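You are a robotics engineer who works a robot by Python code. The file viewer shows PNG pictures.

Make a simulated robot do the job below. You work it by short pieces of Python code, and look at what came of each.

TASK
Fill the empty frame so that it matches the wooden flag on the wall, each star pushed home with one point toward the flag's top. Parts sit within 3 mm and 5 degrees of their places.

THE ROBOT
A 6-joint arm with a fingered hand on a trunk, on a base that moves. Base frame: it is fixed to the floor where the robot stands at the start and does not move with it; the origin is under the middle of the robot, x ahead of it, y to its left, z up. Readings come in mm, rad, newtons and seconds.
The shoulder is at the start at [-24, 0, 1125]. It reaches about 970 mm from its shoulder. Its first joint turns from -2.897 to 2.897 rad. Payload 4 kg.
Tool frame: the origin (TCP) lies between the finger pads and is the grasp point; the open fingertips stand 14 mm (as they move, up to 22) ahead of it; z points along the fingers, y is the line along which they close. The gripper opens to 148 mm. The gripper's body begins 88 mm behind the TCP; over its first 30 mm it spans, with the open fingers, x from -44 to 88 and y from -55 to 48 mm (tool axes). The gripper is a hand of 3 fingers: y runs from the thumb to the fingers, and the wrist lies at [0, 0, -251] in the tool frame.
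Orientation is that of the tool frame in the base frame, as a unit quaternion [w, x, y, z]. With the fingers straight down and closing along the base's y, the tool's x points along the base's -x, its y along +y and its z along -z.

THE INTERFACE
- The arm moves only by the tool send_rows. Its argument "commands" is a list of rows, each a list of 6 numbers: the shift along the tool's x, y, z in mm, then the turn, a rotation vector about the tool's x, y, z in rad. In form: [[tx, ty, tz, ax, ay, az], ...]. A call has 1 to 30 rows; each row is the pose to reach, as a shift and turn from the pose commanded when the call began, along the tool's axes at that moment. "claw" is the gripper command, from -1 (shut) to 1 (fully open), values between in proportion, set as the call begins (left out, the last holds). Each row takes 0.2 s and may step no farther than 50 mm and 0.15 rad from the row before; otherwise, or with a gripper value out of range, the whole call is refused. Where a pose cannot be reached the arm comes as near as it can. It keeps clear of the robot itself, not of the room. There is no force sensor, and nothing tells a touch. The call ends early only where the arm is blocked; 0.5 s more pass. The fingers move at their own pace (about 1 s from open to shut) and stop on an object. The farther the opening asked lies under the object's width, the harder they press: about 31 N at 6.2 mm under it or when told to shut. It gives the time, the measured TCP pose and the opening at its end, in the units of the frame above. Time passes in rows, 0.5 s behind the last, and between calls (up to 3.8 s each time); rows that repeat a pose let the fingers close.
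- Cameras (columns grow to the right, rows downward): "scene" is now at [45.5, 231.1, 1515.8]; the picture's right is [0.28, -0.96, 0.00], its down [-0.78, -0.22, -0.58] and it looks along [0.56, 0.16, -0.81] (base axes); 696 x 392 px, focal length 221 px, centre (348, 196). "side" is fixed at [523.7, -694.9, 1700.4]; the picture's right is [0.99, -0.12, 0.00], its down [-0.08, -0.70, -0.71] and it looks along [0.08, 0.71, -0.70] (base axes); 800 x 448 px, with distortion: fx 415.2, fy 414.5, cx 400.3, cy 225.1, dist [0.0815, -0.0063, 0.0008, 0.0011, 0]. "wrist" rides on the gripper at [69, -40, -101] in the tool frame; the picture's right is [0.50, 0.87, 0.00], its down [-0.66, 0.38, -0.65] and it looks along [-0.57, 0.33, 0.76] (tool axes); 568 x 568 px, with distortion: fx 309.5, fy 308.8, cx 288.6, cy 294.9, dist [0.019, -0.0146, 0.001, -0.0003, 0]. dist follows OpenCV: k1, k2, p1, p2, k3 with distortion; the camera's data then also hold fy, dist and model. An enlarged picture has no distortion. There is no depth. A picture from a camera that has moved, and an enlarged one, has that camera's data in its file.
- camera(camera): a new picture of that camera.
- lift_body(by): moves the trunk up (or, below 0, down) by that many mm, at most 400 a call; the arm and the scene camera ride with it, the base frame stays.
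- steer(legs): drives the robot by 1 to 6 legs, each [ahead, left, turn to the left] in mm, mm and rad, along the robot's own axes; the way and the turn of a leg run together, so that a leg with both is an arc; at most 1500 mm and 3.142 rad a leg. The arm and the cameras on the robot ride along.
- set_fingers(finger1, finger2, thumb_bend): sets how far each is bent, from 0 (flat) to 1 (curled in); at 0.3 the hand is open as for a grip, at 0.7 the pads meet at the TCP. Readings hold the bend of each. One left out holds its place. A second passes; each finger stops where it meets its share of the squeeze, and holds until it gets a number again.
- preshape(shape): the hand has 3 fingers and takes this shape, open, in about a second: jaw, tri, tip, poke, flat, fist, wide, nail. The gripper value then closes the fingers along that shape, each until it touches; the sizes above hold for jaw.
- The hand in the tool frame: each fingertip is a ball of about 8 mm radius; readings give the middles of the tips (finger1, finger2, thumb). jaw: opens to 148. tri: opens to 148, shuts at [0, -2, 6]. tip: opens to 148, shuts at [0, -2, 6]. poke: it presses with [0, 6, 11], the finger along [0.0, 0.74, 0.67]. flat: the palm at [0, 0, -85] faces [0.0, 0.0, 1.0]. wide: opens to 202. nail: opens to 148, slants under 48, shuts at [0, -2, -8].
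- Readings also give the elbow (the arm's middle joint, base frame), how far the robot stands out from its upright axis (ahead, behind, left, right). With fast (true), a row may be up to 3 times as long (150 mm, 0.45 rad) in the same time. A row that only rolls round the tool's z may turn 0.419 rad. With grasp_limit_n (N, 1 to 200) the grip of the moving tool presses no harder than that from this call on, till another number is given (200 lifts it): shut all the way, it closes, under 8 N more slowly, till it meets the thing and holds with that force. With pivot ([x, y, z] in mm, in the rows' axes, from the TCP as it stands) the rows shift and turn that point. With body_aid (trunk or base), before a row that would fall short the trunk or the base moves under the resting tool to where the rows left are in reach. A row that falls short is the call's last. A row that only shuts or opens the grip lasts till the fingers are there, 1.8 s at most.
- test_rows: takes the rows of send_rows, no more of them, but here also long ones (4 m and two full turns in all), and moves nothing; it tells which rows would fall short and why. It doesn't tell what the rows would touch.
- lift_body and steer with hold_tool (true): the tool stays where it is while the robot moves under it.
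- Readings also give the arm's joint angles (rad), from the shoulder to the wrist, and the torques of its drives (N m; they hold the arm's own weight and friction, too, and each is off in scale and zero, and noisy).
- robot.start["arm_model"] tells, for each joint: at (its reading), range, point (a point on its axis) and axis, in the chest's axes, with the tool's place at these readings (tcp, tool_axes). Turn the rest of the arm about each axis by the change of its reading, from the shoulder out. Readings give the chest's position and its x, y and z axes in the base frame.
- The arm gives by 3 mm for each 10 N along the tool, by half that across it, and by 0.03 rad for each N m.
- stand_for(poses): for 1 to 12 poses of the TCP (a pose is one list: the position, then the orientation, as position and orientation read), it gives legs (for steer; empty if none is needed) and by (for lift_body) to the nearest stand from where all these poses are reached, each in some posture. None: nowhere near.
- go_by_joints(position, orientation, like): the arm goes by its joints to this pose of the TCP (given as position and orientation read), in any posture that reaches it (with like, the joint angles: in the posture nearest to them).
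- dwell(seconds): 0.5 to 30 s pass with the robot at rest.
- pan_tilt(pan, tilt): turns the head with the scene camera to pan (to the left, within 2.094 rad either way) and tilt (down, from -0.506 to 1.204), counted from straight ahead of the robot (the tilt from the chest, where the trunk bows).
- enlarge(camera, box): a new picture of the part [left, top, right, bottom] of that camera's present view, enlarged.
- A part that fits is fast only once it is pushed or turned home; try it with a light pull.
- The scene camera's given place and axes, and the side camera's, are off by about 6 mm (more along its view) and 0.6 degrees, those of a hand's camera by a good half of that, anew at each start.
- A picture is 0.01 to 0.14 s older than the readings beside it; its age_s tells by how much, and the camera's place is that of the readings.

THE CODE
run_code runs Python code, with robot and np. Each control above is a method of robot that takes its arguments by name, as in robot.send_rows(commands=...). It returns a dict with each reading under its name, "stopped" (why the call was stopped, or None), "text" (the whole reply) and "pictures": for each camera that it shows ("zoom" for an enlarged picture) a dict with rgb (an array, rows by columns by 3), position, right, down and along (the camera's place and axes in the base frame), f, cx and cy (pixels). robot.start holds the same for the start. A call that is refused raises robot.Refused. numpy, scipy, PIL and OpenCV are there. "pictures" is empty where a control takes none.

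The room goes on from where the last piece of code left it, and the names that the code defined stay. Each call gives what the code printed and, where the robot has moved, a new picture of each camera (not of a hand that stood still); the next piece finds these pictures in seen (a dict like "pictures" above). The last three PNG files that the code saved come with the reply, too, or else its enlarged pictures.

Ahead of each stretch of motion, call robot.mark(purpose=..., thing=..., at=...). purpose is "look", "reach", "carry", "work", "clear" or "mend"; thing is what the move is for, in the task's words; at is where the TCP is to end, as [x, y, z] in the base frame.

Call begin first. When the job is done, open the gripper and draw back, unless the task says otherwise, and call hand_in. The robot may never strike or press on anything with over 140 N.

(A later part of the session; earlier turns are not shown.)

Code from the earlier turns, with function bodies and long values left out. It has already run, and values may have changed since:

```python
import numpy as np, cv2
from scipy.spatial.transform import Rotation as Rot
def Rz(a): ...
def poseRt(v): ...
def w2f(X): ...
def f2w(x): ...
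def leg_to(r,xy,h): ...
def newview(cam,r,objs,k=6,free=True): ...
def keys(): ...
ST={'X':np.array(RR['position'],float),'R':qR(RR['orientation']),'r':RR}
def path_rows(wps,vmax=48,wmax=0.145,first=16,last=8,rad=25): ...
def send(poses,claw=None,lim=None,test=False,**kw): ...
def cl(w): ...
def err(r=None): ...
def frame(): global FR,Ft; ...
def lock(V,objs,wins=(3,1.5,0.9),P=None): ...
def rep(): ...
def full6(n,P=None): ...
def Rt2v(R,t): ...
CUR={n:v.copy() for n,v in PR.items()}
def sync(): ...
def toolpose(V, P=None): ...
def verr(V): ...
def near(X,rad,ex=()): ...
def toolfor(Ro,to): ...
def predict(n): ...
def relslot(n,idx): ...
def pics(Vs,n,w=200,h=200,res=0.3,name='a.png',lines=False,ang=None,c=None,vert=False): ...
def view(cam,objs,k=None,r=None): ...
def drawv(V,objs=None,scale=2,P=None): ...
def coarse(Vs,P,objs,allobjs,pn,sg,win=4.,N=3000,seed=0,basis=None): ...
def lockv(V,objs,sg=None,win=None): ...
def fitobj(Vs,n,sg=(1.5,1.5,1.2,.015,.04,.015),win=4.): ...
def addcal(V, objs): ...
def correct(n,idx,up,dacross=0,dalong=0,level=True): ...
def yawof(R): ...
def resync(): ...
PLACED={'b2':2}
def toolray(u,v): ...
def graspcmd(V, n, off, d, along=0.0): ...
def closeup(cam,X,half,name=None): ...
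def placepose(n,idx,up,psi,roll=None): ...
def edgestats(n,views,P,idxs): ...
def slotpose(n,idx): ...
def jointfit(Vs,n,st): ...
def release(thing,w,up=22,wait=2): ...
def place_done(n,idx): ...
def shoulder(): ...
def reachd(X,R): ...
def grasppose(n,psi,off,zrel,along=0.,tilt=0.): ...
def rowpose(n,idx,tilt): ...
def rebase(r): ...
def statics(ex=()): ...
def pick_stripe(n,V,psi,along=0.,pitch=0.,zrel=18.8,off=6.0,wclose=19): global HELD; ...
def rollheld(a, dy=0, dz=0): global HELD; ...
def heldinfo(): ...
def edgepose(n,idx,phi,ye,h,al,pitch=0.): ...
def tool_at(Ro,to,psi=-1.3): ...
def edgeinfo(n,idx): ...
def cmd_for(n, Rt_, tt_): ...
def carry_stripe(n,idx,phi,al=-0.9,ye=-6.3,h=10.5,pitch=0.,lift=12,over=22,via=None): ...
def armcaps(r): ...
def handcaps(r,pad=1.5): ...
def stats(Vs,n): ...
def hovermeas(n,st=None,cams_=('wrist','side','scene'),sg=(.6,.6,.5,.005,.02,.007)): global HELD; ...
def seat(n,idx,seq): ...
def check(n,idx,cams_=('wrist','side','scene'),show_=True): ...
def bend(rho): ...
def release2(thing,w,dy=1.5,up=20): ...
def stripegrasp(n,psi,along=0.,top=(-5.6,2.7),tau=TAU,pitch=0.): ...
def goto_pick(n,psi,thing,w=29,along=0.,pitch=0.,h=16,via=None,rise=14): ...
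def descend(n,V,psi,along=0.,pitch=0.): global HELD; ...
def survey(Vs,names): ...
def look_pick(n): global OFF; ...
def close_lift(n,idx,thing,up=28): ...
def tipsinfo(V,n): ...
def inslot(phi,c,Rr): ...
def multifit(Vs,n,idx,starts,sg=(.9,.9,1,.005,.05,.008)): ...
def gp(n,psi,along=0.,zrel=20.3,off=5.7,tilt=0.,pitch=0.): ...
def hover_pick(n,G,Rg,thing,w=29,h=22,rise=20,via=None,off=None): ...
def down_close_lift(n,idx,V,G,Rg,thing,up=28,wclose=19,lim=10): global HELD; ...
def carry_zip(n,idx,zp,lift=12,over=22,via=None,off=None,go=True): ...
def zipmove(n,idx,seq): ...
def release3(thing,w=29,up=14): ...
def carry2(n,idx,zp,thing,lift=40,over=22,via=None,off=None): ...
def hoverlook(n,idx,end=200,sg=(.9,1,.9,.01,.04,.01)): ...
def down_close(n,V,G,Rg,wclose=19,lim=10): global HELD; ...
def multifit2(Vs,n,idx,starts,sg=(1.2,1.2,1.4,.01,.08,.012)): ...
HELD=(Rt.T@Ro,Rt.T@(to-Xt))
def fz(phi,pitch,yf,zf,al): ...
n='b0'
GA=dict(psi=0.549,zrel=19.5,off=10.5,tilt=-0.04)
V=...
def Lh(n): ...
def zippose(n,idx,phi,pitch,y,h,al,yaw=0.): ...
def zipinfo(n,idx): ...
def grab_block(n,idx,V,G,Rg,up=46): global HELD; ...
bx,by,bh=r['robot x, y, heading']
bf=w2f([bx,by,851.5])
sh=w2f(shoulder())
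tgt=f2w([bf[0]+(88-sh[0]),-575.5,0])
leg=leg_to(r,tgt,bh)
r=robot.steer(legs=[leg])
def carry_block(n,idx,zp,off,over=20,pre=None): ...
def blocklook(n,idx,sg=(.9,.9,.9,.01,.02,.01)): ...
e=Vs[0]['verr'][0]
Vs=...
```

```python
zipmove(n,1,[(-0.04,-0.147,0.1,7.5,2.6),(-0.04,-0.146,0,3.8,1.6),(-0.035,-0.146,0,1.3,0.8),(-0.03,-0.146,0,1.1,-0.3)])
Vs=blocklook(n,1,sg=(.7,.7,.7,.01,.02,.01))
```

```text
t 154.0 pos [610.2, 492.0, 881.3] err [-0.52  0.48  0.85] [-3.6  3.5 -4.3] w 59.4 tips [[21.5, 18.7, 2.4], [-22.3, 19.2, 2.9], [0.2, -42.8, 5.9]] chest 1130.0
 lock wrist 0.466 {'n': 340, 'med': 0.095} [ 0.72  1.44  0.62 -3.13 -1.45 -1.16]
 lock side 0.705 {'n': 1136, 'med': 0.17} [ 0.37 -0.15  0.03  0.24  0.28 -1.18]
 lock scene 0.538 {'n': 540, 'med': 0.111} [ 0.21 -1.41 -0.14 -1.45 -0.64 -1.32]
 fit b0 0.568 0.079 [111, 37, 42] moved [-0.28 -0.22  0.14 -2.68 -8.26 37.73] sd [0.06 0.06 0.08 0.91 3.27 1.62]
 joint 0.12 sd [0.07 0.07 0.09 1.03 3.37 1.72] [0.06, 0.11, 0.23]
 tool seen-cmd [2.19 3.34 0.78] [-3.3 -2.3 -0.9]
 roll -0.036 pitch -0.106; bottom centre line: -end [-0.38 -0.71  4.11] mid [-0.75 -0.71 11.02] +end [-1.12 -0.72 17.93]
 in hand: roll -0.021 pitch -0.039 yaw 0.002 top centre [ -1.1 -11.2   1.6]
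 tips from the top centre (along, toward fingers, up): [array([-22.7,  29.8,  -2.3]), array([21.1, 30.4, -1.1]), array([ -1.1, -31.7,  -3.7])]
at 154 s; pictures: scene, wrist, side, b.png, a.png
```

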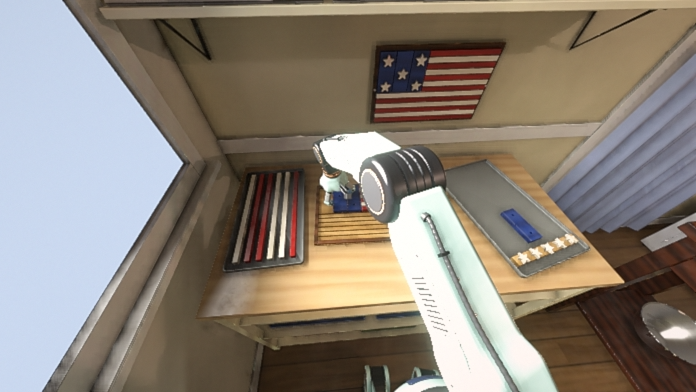

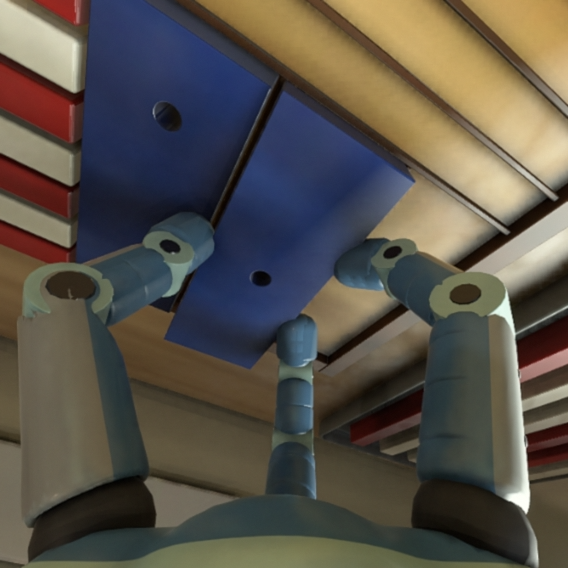

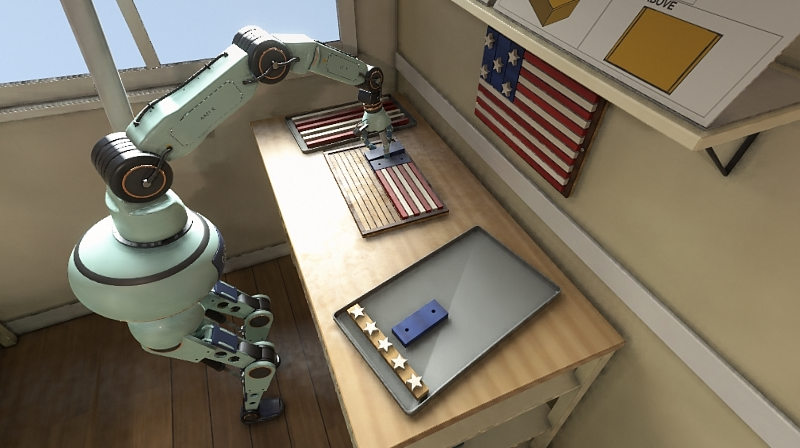

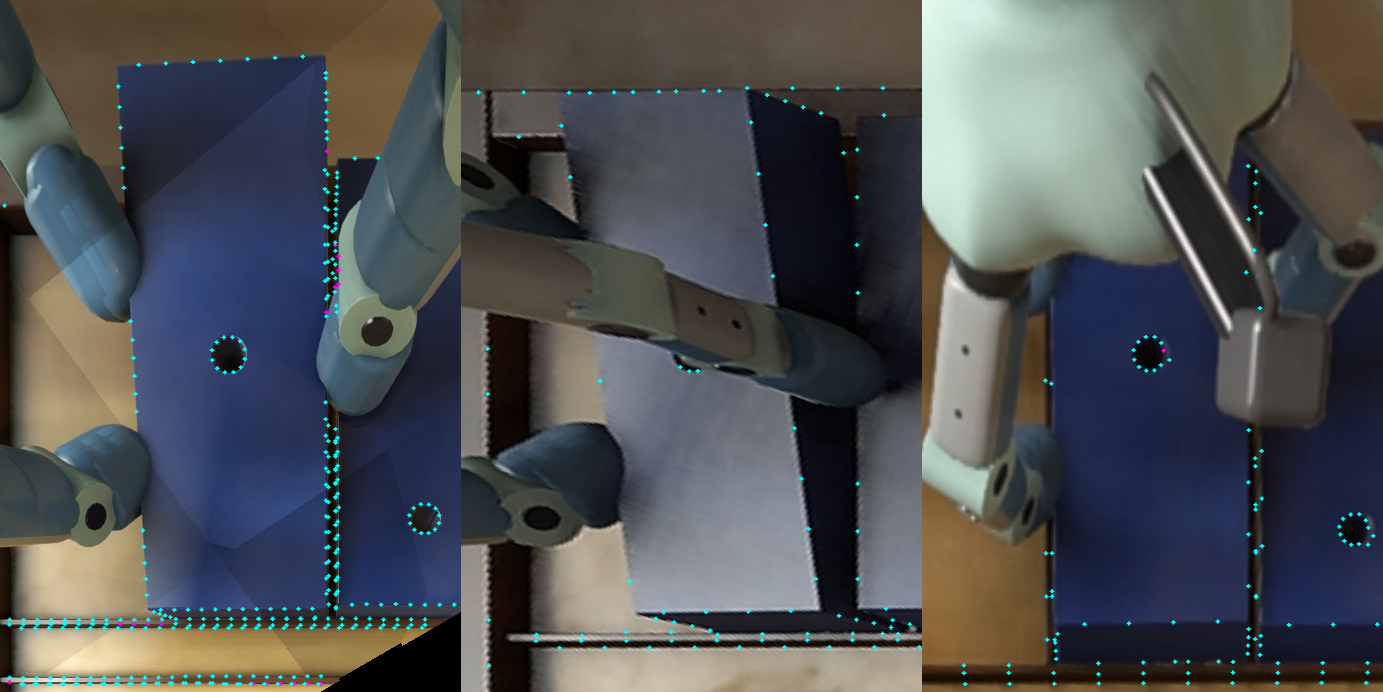

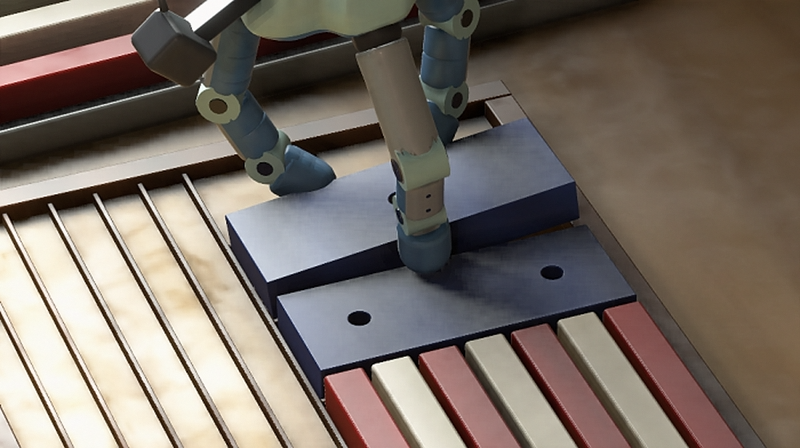

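```python
zipmove(n,1,[(-0.036,-0.112,0.4,4.0,0.3),(-0.03,-0.14,0.3,1.4,0.1)])
Vs=blocklook(n,1,sg=(.7,.7,.7,.012,.02,.012))
```

```text
t 154.9 pos [609.9, 493.3, 880.0] err [-0.2   1.02  0.28] [-2.1 -0.1  2.8] w 59.3 tips [[21.5, 18.7, 2.4], [-22.3, 19.2, 2.9], [0.2, -42.8, 5.9]] chest 1130.0
 lock wrist 0.469 {'n': 350, 'med': 0.096} [ 1.55  1.33  1.01  0.01 -0.58 -3.22]
 lock side 0.71 {'n': 1139, 'med': 0.168} [ 0.38 -0.15  0.04  0.22  0.28 -1.2 ]
 lock scene 0.565 {'n': 550, 'med': 0.113} [ 0.27 -1.55 -0.08 -1.61 -0.64 -1.36]
 fit b0 0.598 0.094 [104, 34, 27] moved [  0.25   0.07  -0.04  -3.14   3.62 -15.73] sd [0.07 0.06 0.09 0.98 3.38 1.7 ]
 joint 0.12 sd [0.08 0.07 0.1  1.07 3.42 1.81] [0.08, 0.07, 0.15]
 tool seen-cmd [1.77 2.96 1.46] [-0.9 -2.4  2.8]
 roll -0.024 pitch -0.156; bottom centre line: -end [0.1  0.09 0.82] mid [-0.7   0.11 10.97] +end [-1.5   0.13 21.11]
 in hand: roll -0.023 pitch -0.023 yaw 0.006 top centre [ -1.1 -11.3   1.7]
 tips from the top centre (along, toward fingers, up): [array([-22.8,  29.8,  -1.9]), array([21. , 30.6, -1.4]), array([ -1. , -31.6,  -3.5])]
at 155 s; pictures: scene, wrist, side, b.png, a.png
```

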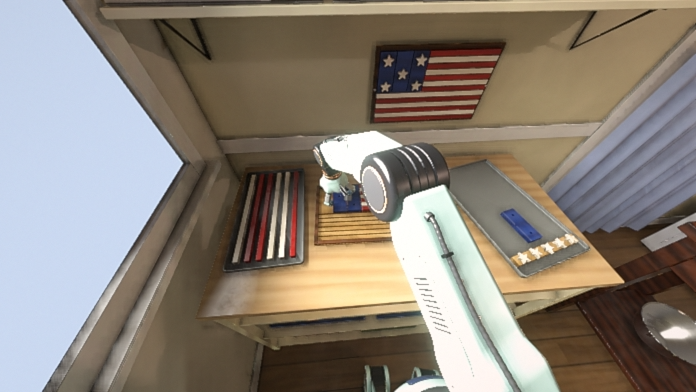

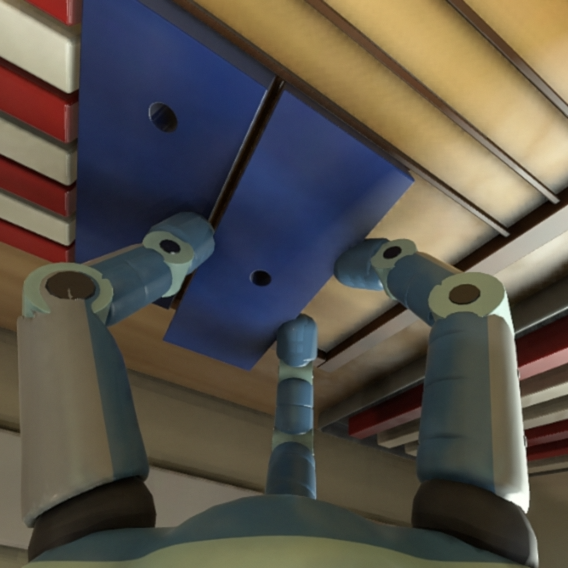

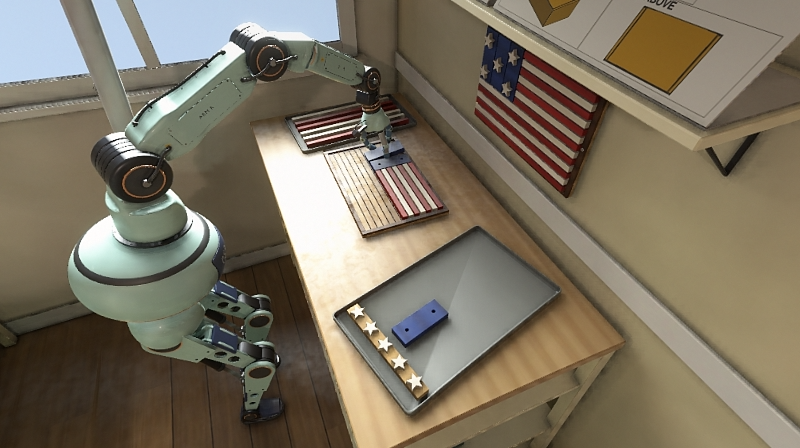

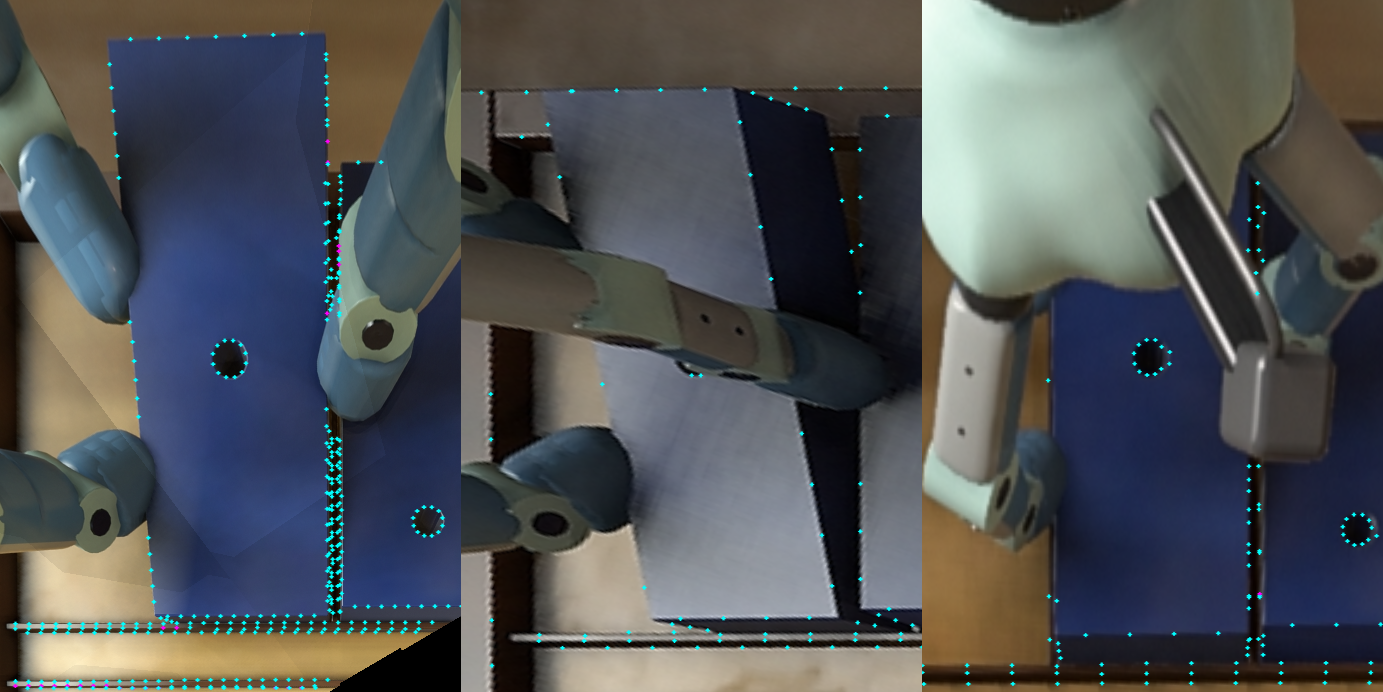

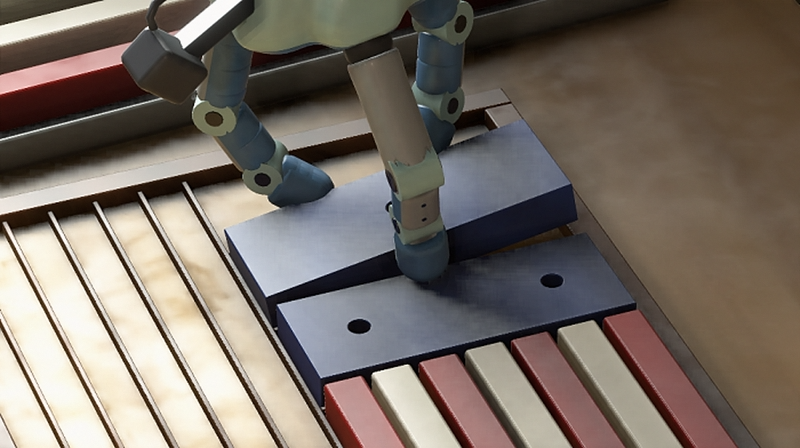

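```python
X0=ST['X'].copy(); R0=ST['R'].copy()
robot.mark(purpose='clear',thing='blue block',at=(X0+[0,0,16]).tolist())
r=send([(X0,R0),(X0+[0,0,0.5],R0),(X0+[0,0,5],R0),(X0+[0,0,16],R0)],claw=cl(88)); err()
Vs=check(n,1); closeup('side',CUR[n][:3]+[0,0,5],26,'a.png')
```

```text
t 157.3 pos [610.0, 492.8, 895.6] err [-0.1   0.52 -0.12] [ 2.2  0.6 -1. ] w 88.3 tips [[45.2, 27.1, 6.1], [-44.8, 27.0, 4.9], [0.4, -52.1, 5.7]] chest 1129.9
 lock wrist 0.456 {'n': 365, 'med': 0.086} [ 2.23  0.94  1.11  0.36 -0.78 -4.35]
 lock side 0.719 {'n': 1145, 'med': 0.166} [ 0.37 -0.15  0.03  0.25  0.28 -1.2 ]
 lock scene 0.559 {'n': 622, 'med': 0.115} [ 0.66 -1.39  0.18 -1.51 -1.   -1.32]
 fit b0 0.626 0.102 [110, 31, 38] moved [-0.23  0.63 -0.43  1.86 -1.82  1.64] sd [0.07 0.07 0.09 1.02 3.42 1.48]
 in slot axes: along,across,up [-0.05  0.67 -0.43] roll,pitch,yaw mrad [-1.8  1.6  1.9]
at 157 s; pictures: scene, wrist, side, b.png, a.png
```

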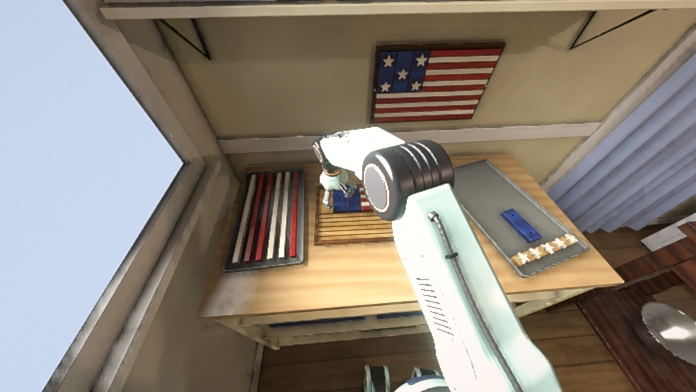

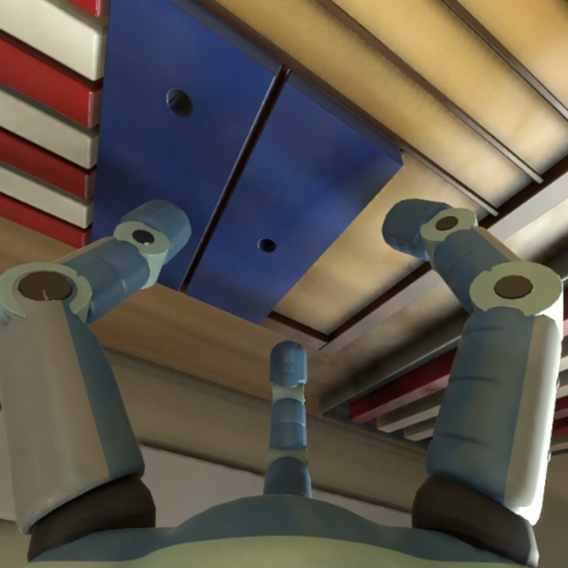

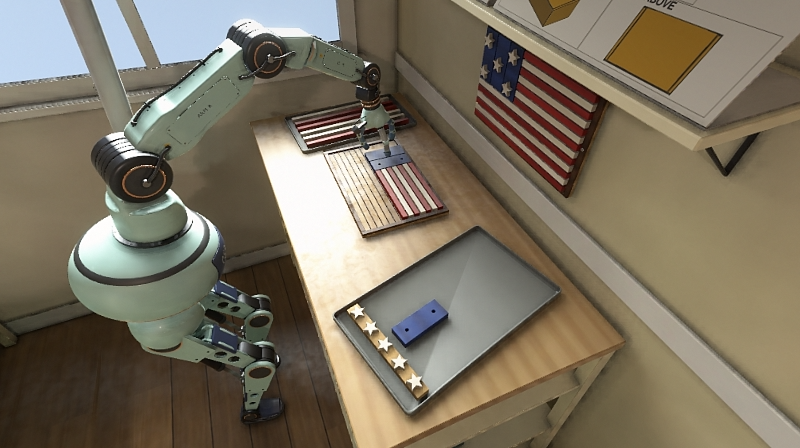

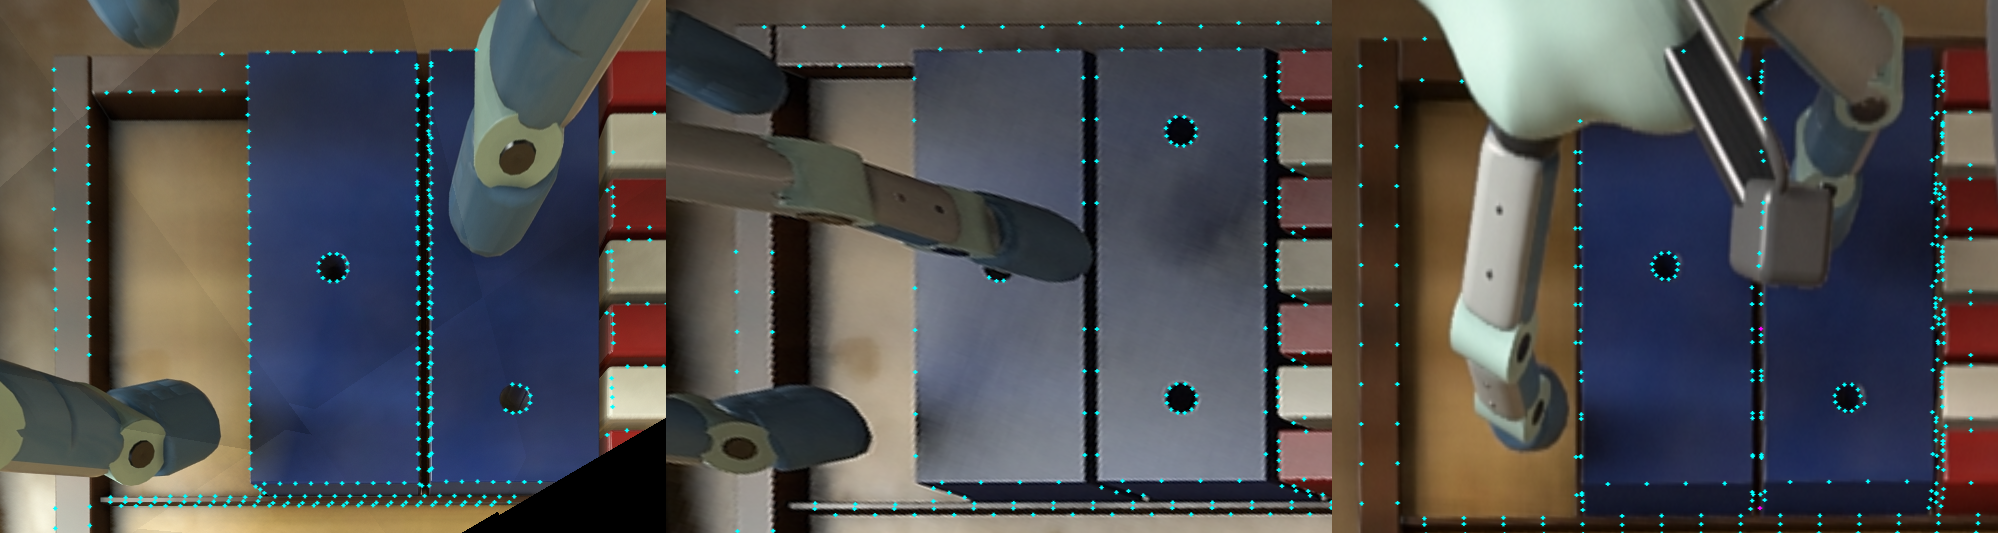

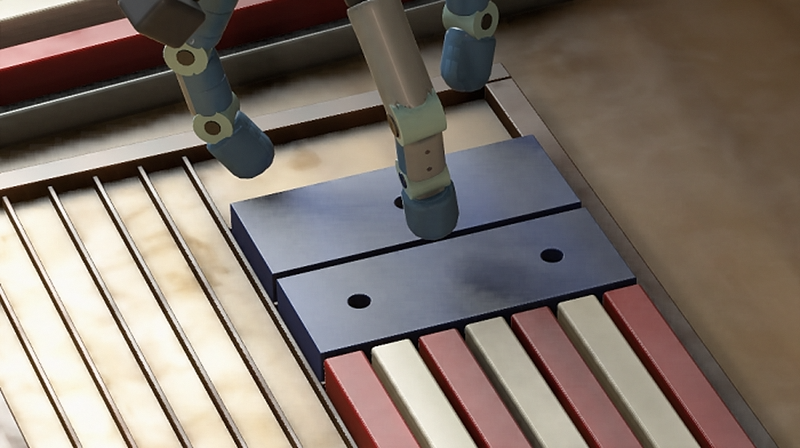

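```python
def place_keep(n,idx):
    Rs,ts=slotpose(n,idx); Ro,to=poseRt(CUR[n]); CUR[n]=Rt2v(Rz(np.arctan2(Ro[1,0],Ro[0,0])),np.r_[to[:2],ts[2]]); PLACED[n]=idx
place_keep('b0',1)
n='b1'; GA=dict(psi=0.549,zrel=19.0,off=10.8,tilt=-0.05)
if hover_pick(n,*gp(n,**GA),'blue block',w=88,rise=20,h=24,off=np.array([0.5,2,0.3])):
    V=look_pick(n); pics([V],n,220,220,0.3,'b.png',ang=0.549)
```

```text
17 every row is in reach 646 lowest [891, 897, 897, 897, 897, 897, 897, 897, 897, 897, 897, 897, 897, 896, 888, 879, 873]
t 161.0 pos [634.9, -172.8, 887.7] err [-0.06  0.12  0.44] [3.5 2.7 1.4] w 88.3 tips [[45.2, 27.1, 6.1], [-44.8, 27.0, 4.9], [0.4, -52.1, 5.7]] chest 1129.9
 lock wrist 0.609 {'n': 133, 'med': 0.099} [-1.24 -1.06 -0.08  1.33  1.53  1.05]
 part score 0.653 moved [-0.06 -0.2  -3.42]
 tool seen-cmd [1.23 1.55 0.9 ] [5.2 1.  1.7]
at 161 s; pictures: scene, wrist, side, b.png
```

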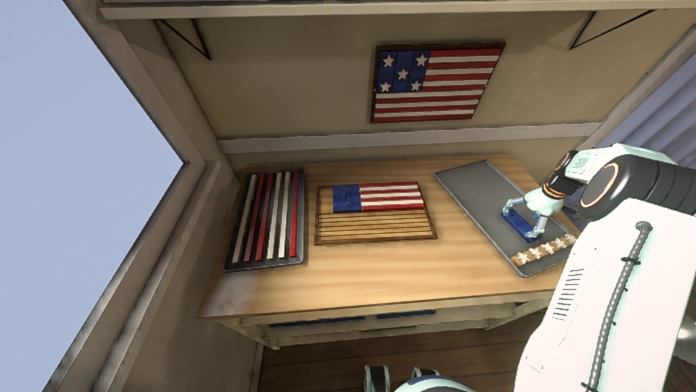

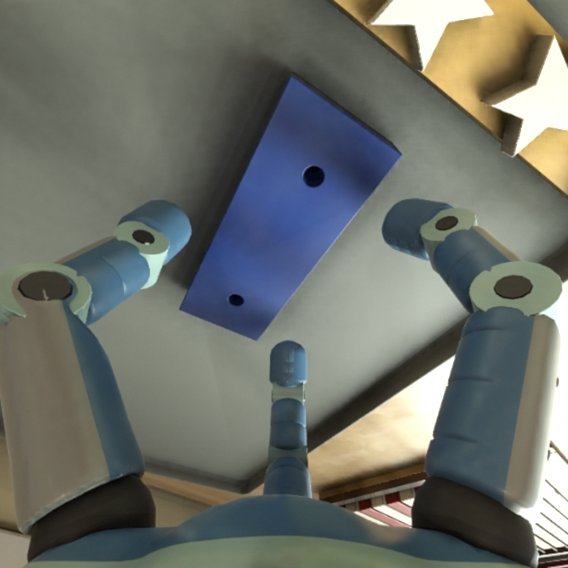

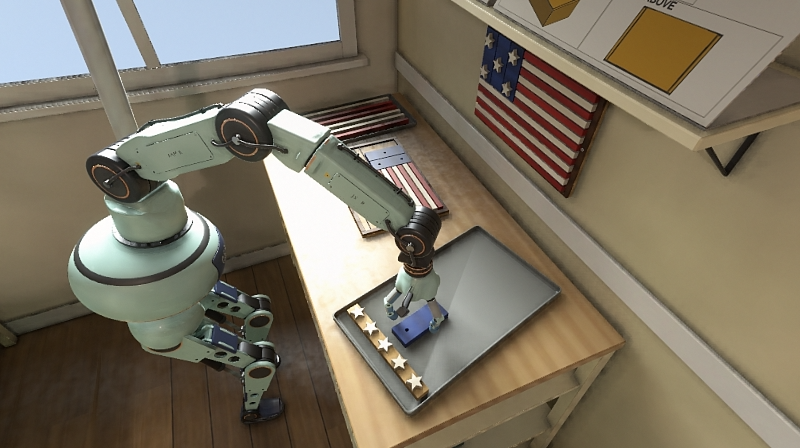

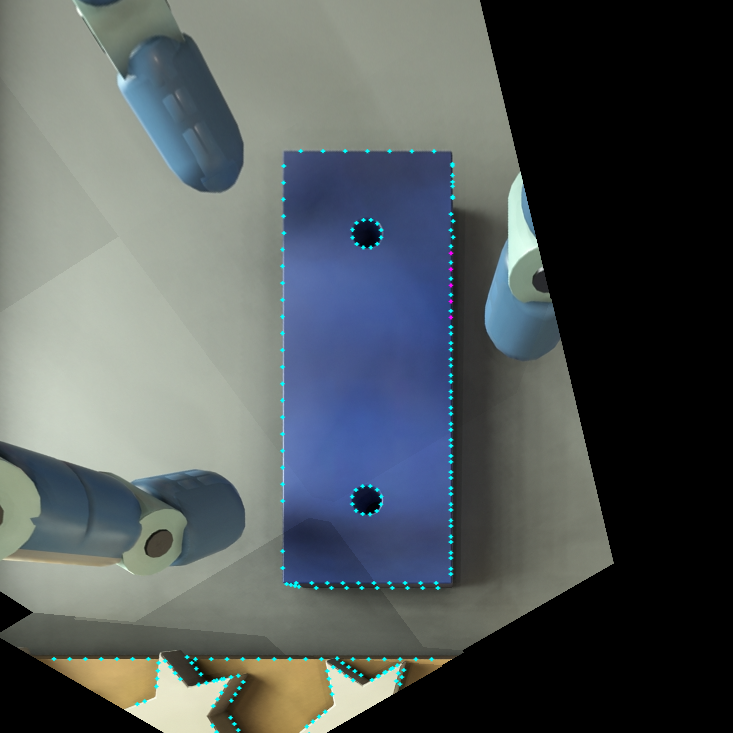

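```python
G,Rg=gp(n,**GA); e,a=V['verr']; Gc=G-e; Rc=Rot.from_rotvec(-0.6*a).as_matrix()@Rg
send(path_rows([(Gc+[0,0,9],Rc),(Gc,None)],first=12,last=6,rad=3)); err()
r=send([(ST['X'],ST['R'])]*2,claw=-1,lim=12); err()
CUR[n]=full6(n,CUR); Ro,to=poseRt(CUR[n]); R_,t_=Rg.T@Ro,Rg.T@(to-G)
top=t_+18*R_[:,2]; R_=Rot.from_rotvec([0.012,0,0]).as_matrix()@R_; top=top+[-0.6,-0.5,0.3]; HELD=(R_,top-18*R_[:,2]); heldinfo()
if 55<r['gripper_width']<70:
    robot.mark(purpose='carry',thing='blue block',at=(slotpose(n,0)[1]+[0,0,30]).tolist())
    X0=ST['X'].copy(); d=(slotpose(n,0)[1]-X0)*[1,1,0]; d/=np.linalg.norm(d)
    X1,R1=tool_at(*zippose(n,0,-0.04,-0.15,0,11,2.5),psi=0.272); X1=X1-[1.6,3.2,0.5]
    ps_=path_rows([(X0+[0,0,26],None),(X0+d*15+[0,0,46],None),(X1+[0,0,20],R1),(X1,None)],first=7,last=5,vmax=44,wmax=0.135,rad=12)
    t=send(ps_,test=True).split('\n')[0]; print(len(ps_),t,round(reachd(X1,R1)))
    if t.startswith('every'):
        send(ps_); err(); Vs=blocklook(n,0,sg=(1.2,1.2,1.1,.015,.03,.015))
```

```text
t 161.9 pos [634.3, -171.4, 863.7] err [0.1  1.25 1.04] [-0.4 -1.  -0.4] w 88.3 tips [[45.2, 27.1, 6.1], [-44.8, 27.0, 4.9], [0.4, -52.1, 5.7]] chest 1129.9
t 163.4 pos [634.1, -171.4, 863.9] err [-0.1   1.25  1.24] [-0.4 -1.  -0.4] w 69.6 tips [[36.3, 21.5, 6.4], [-34.4, 20.0, 6.0], [-0.4, -43.7, 6.9]] chest 1129.9
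 in hand: roll -0.038 pitch -0.000 yaw 0.000 top centre [ -0.6 -11.5   1.3]
23 every row is in reach 679
t 168.5 pos [598.6, 547.4, 888.9] err [ 0.08  1.05 -0.91] [-2.1  2.8  5. ] w 59.5 tips [[22.3, 18.1, 3.8], [-22.0, 17.7, 2.7], [0.3, -43.2, 5.5]] chest 1129.9
 lock wrist 0.492 {'n': 220, 'med': 0.058} [ 0.64  0.71  0.3  -2.    2.38 -1.48]
 lock side 0.717 {'n': 1170, 'med': 0.159} [ 0.34 -0.12 -0.08  0.31  0.28 -1.15]
 lock scene 0.467 {'n': 260, 'med': 0.103} [-0.13 -1.31  0.04 -1.37 -0.14 -1.1 ]
 fit b1 0.607 0.097 [101, 60, 43] moved [-1.1  -1.24 -0.89  8.01 21.3  -6.84] sd [0.05 0.07 0.06 0.98 3.7  1.21]
 joint 0.122 sd [0.06 0.09 0.09 1.09 3.73 1.47] [0.06, 0.09, 0.26]
 tool seen-cmd [ 2.13  3.34 -0.35] [-0.3 -0.6  7. ]
 roll -0.018 pitch -0.157; bottom centre line: -end [ 1.86 -1.77  8.7 ] mid [ 1.05 -0.88 18.89] +end [ 0.24  0.01 29.09]
 in hand: roll -0.062 pitch 0.008 yaw -0.006 top centre [  1.  -12.8   2.1]
 tips from the top centre (along, toward fingers, up): [array([-21.1,  30.9,  -3.4]), array([23.2, 30.2, -2.6]), array([  0.5, -30.6,  -1.5])]
at 169 s; pictures: scene, wrist, side, b.png, a.png
```

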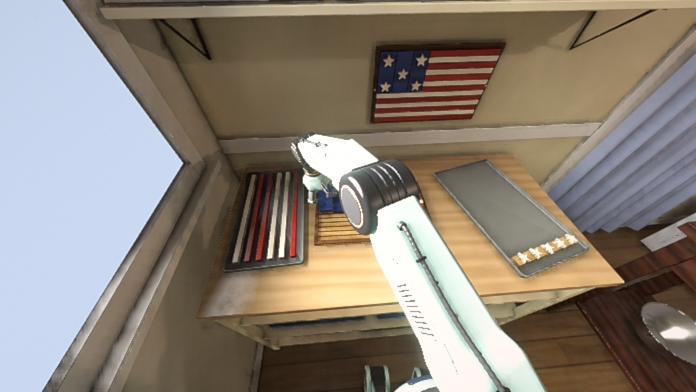

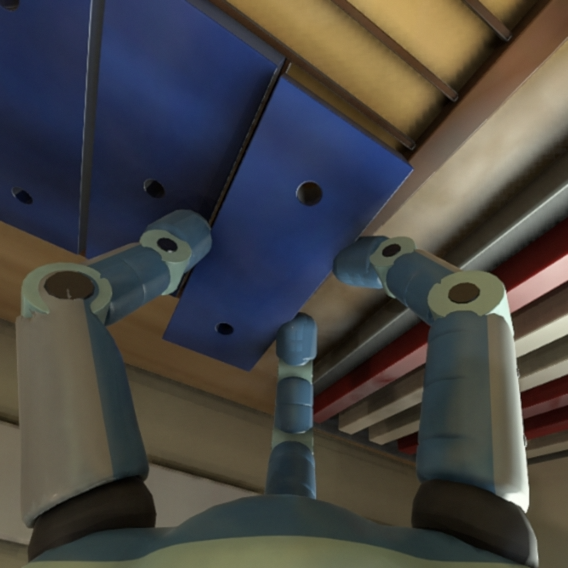

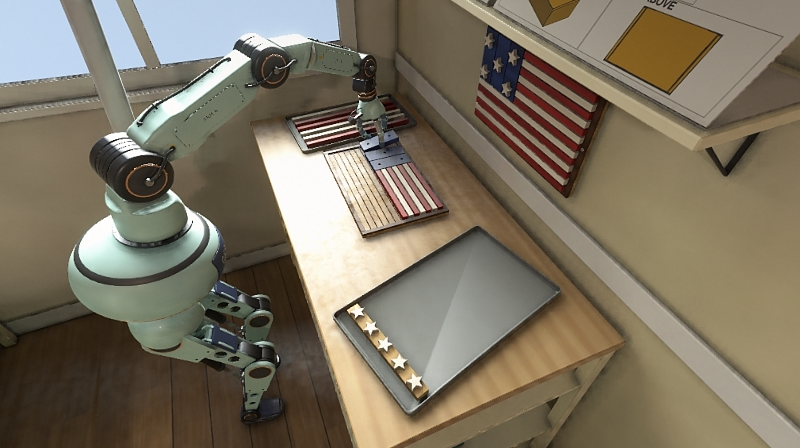

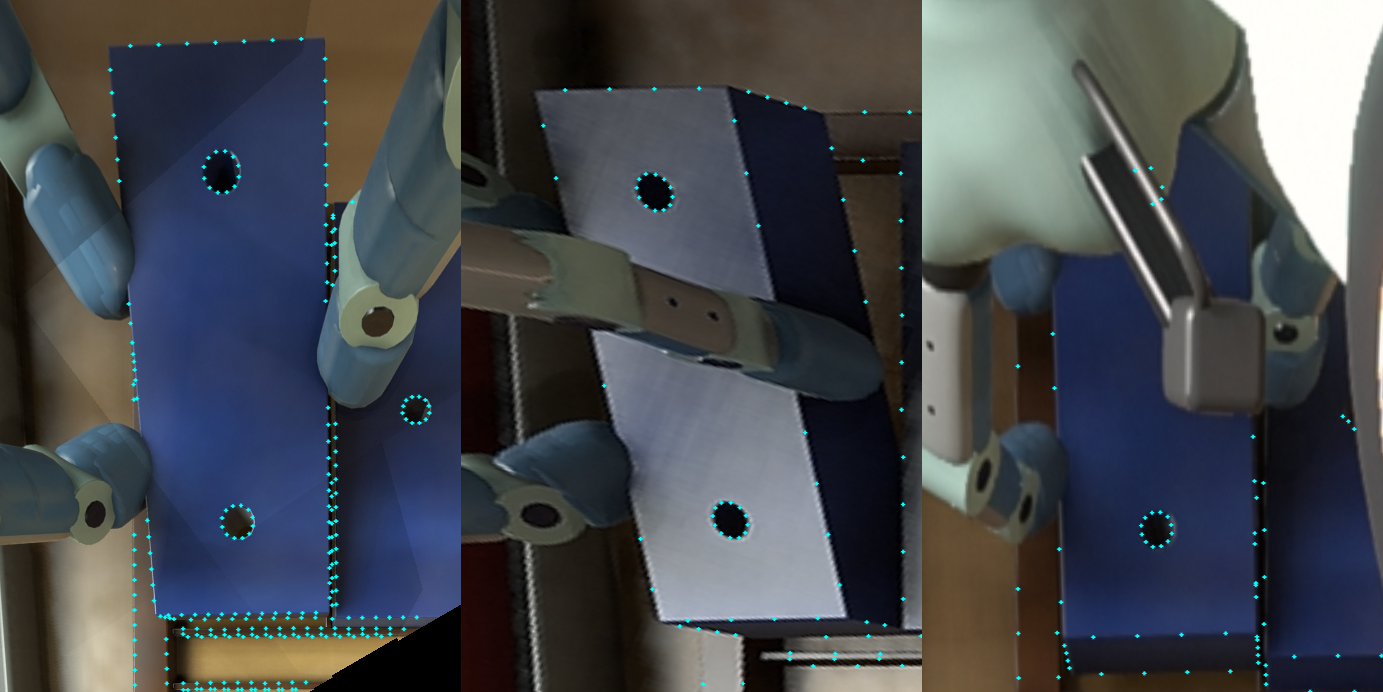

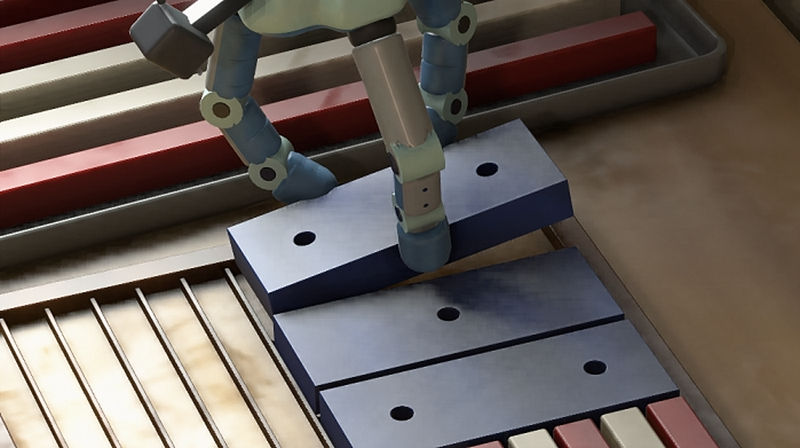

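```python
zipmove(n,0,[(-0.025,-0.15,-0.5,6.6,1.8),(-0.025,-0.142,0.25,5.4,1.6),(-0.025,-0.138,0.15,1.2,0.9),(-0.02,-0.136,0.1,0.9,-0.3)])
Vs=blocklook(n,0,sg=(.7,.7,.7,.012,.02,.012))
```

```text
t 169.5 pos [596.8, 547.4, 881.3] err [-0.1   0.37  0.6 ] [-6.6 -3.4 -0.5] w 59.5 tips [[22.7, 17.9, 3.4], [-22.0, 17.7, 2.7], [0.3, -43.2, 5.5]] chest 1129.9
 lock wrist 0.471 {'n': 186, 'med': 0.04} [ 1.15  0.6   0.99 -3.14  0.74 -2.13]
 lock side 0.713 {'n': 1168, 'med': 0.162} [ 0.33 -0.13 -0.04  0.32  0.29 -1.13]
 lock scene 0.596 {'n': 293, 'med': 0.118} [ 0.15 -1.6   0.2  -1.9  -0.4  -1.01]
 fit b1 0.662 0.091 [89, 57, 36] moved [ 0.14  0.02  0.07  1.24 -2.65  1.33] sd [0.05 0.07 0.06 0.95 3.77 1.25]
 joint 0.123 sd [0.06 0.09 0.09 1.06 3.84 1.48] [0.05, 0.09, 0.31]
 tool seen-cmd [2.22 3.56 0.66] [-1.9 -4.3  3.2]
 roll -0.025 pitch -0.138; bottom centre line: -end [-0.01  0.4   1.9 ] mid [-0.63  0.26 10.86] +end [-1.25  0.12 19.82]
 in hand: roll -0.059 pitch 0.007 yaw -0.007 top centre [  0.9 -12.8   2.1]
 tips from the top centre (along, toward fingers, up): [array([-21.6,  30.7,  -2.9]), array([23.1, 30.2, -2.5]), array([  0.3, -30.6,  -1.6])]
at 169 s; pictures: scene, wrist, side, b.png, a.png
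```

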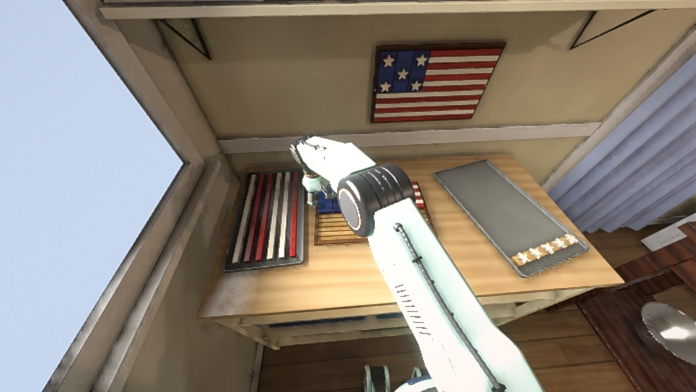

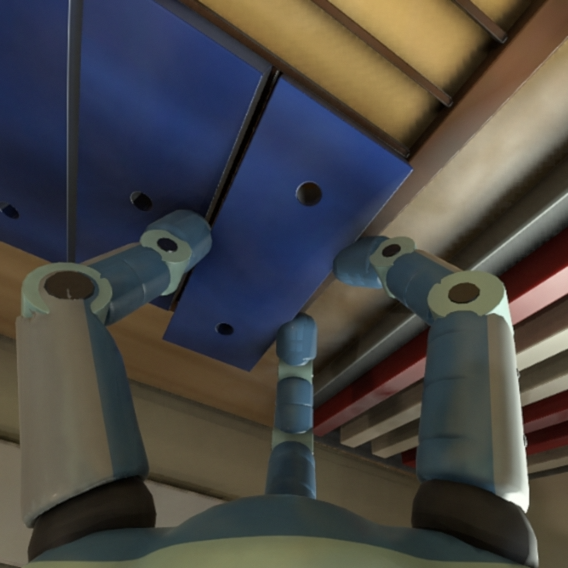

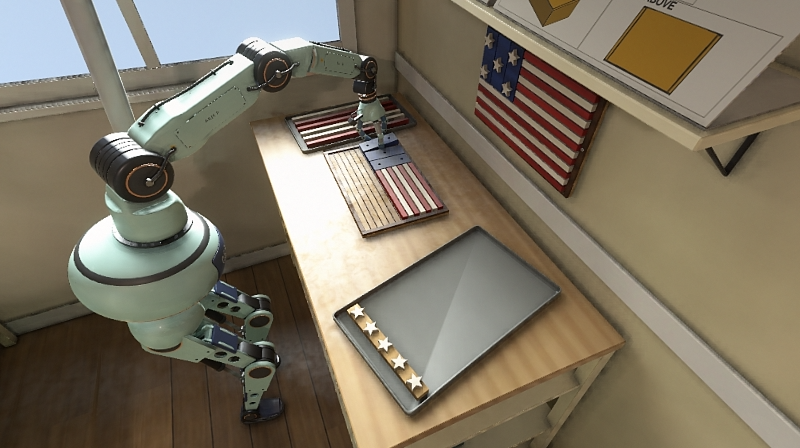

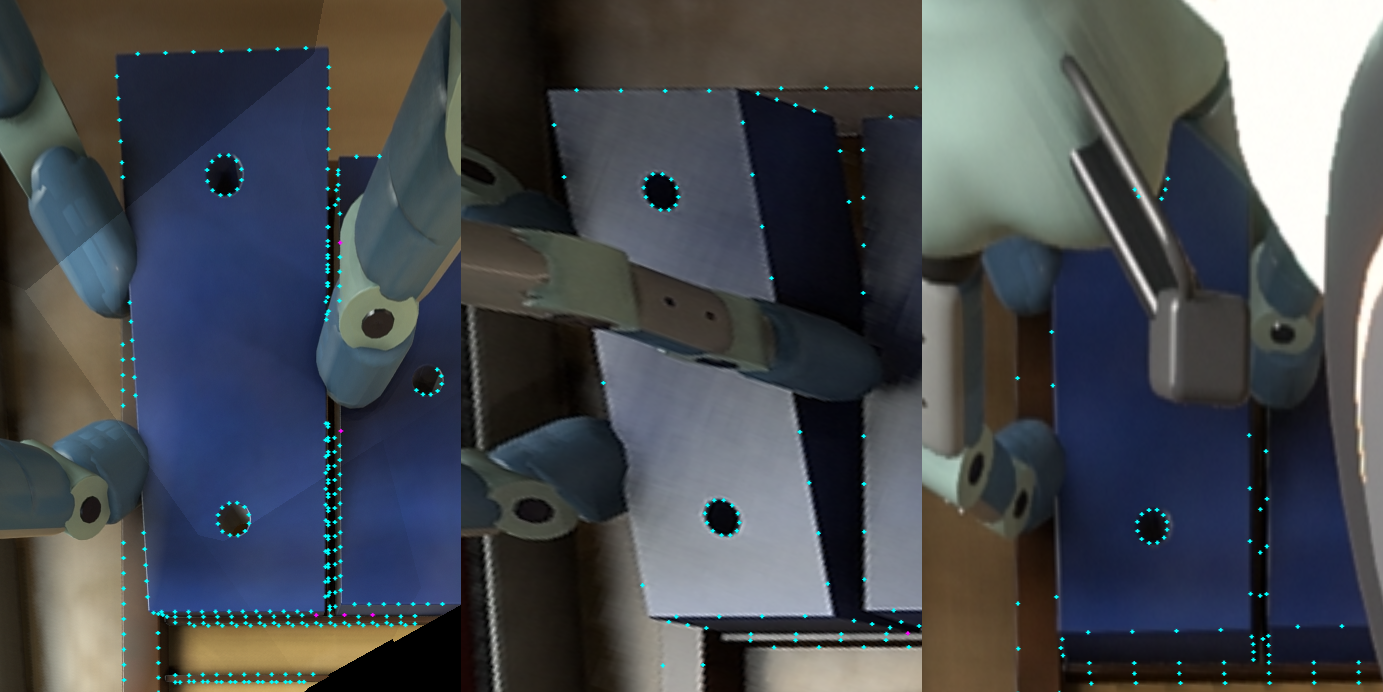

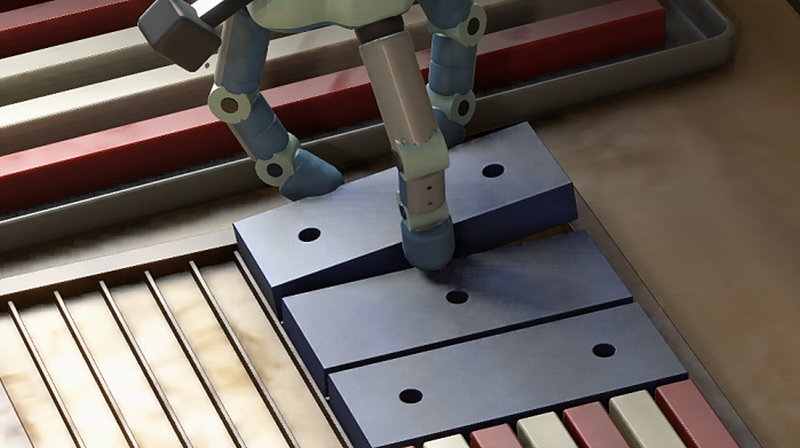

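```python
X0=ST['X'].copy(); R0=ST['R'].copy()
robot.mark(purpose='clear',thing='blue block',at=(X0+[0,0,18]).tolist())
r=send([(X0,R0),(X0+[0,0,1],R0),(X0+[0,0,6],R0),(X0+[0,0,18],R0)],claw=cl(82)); err()
Vs=check(n,0); closeup('side',CUR[n][:3]+[0,0,5],26,'a.png')
```

```text
t 171.6 pos [597.0, 547.9, 897.7] err [ 0.1   0.87 -1.  ] [-6.6 -3.4 -0.5] w 82.9 tips [[42.6, 24.8, 5.7], [-43.4, 23.6, 5.6], [-0.6, -49.9, 6.0]] chest 1129.9
 lock wrist 0.483 {'n': 288, 'med': 0.091} [ 0.65  1.72  0.63 -1.87  1.26 -0.03]
 lock side 0.722 {'n': 1176, 'med': 0.159} [ 0.35 -0.13 -0.03  0.29  0.29 -1.23]
 lock scene 0.515 {'n': 283, 'med': 0.104} [ 0.23 -1.78  0.07 -2.03 -0.46 -1.04]
 fit b1 0.651 0.088 [95, 54, 52] moved [ 0.02 -0.27  0.04 -1.76 -0.86  1.63] sd [0.06 0.08 0.07 0.93 3.91 1.2 ]
 in slot axes: along,across,up [-0.05 -0.26  0.04] roll,pitch,yaw mrad [-0.9  1.6 -1.8]
at 172 s; pictures: scene, wrist, side, b.png, a.png
```

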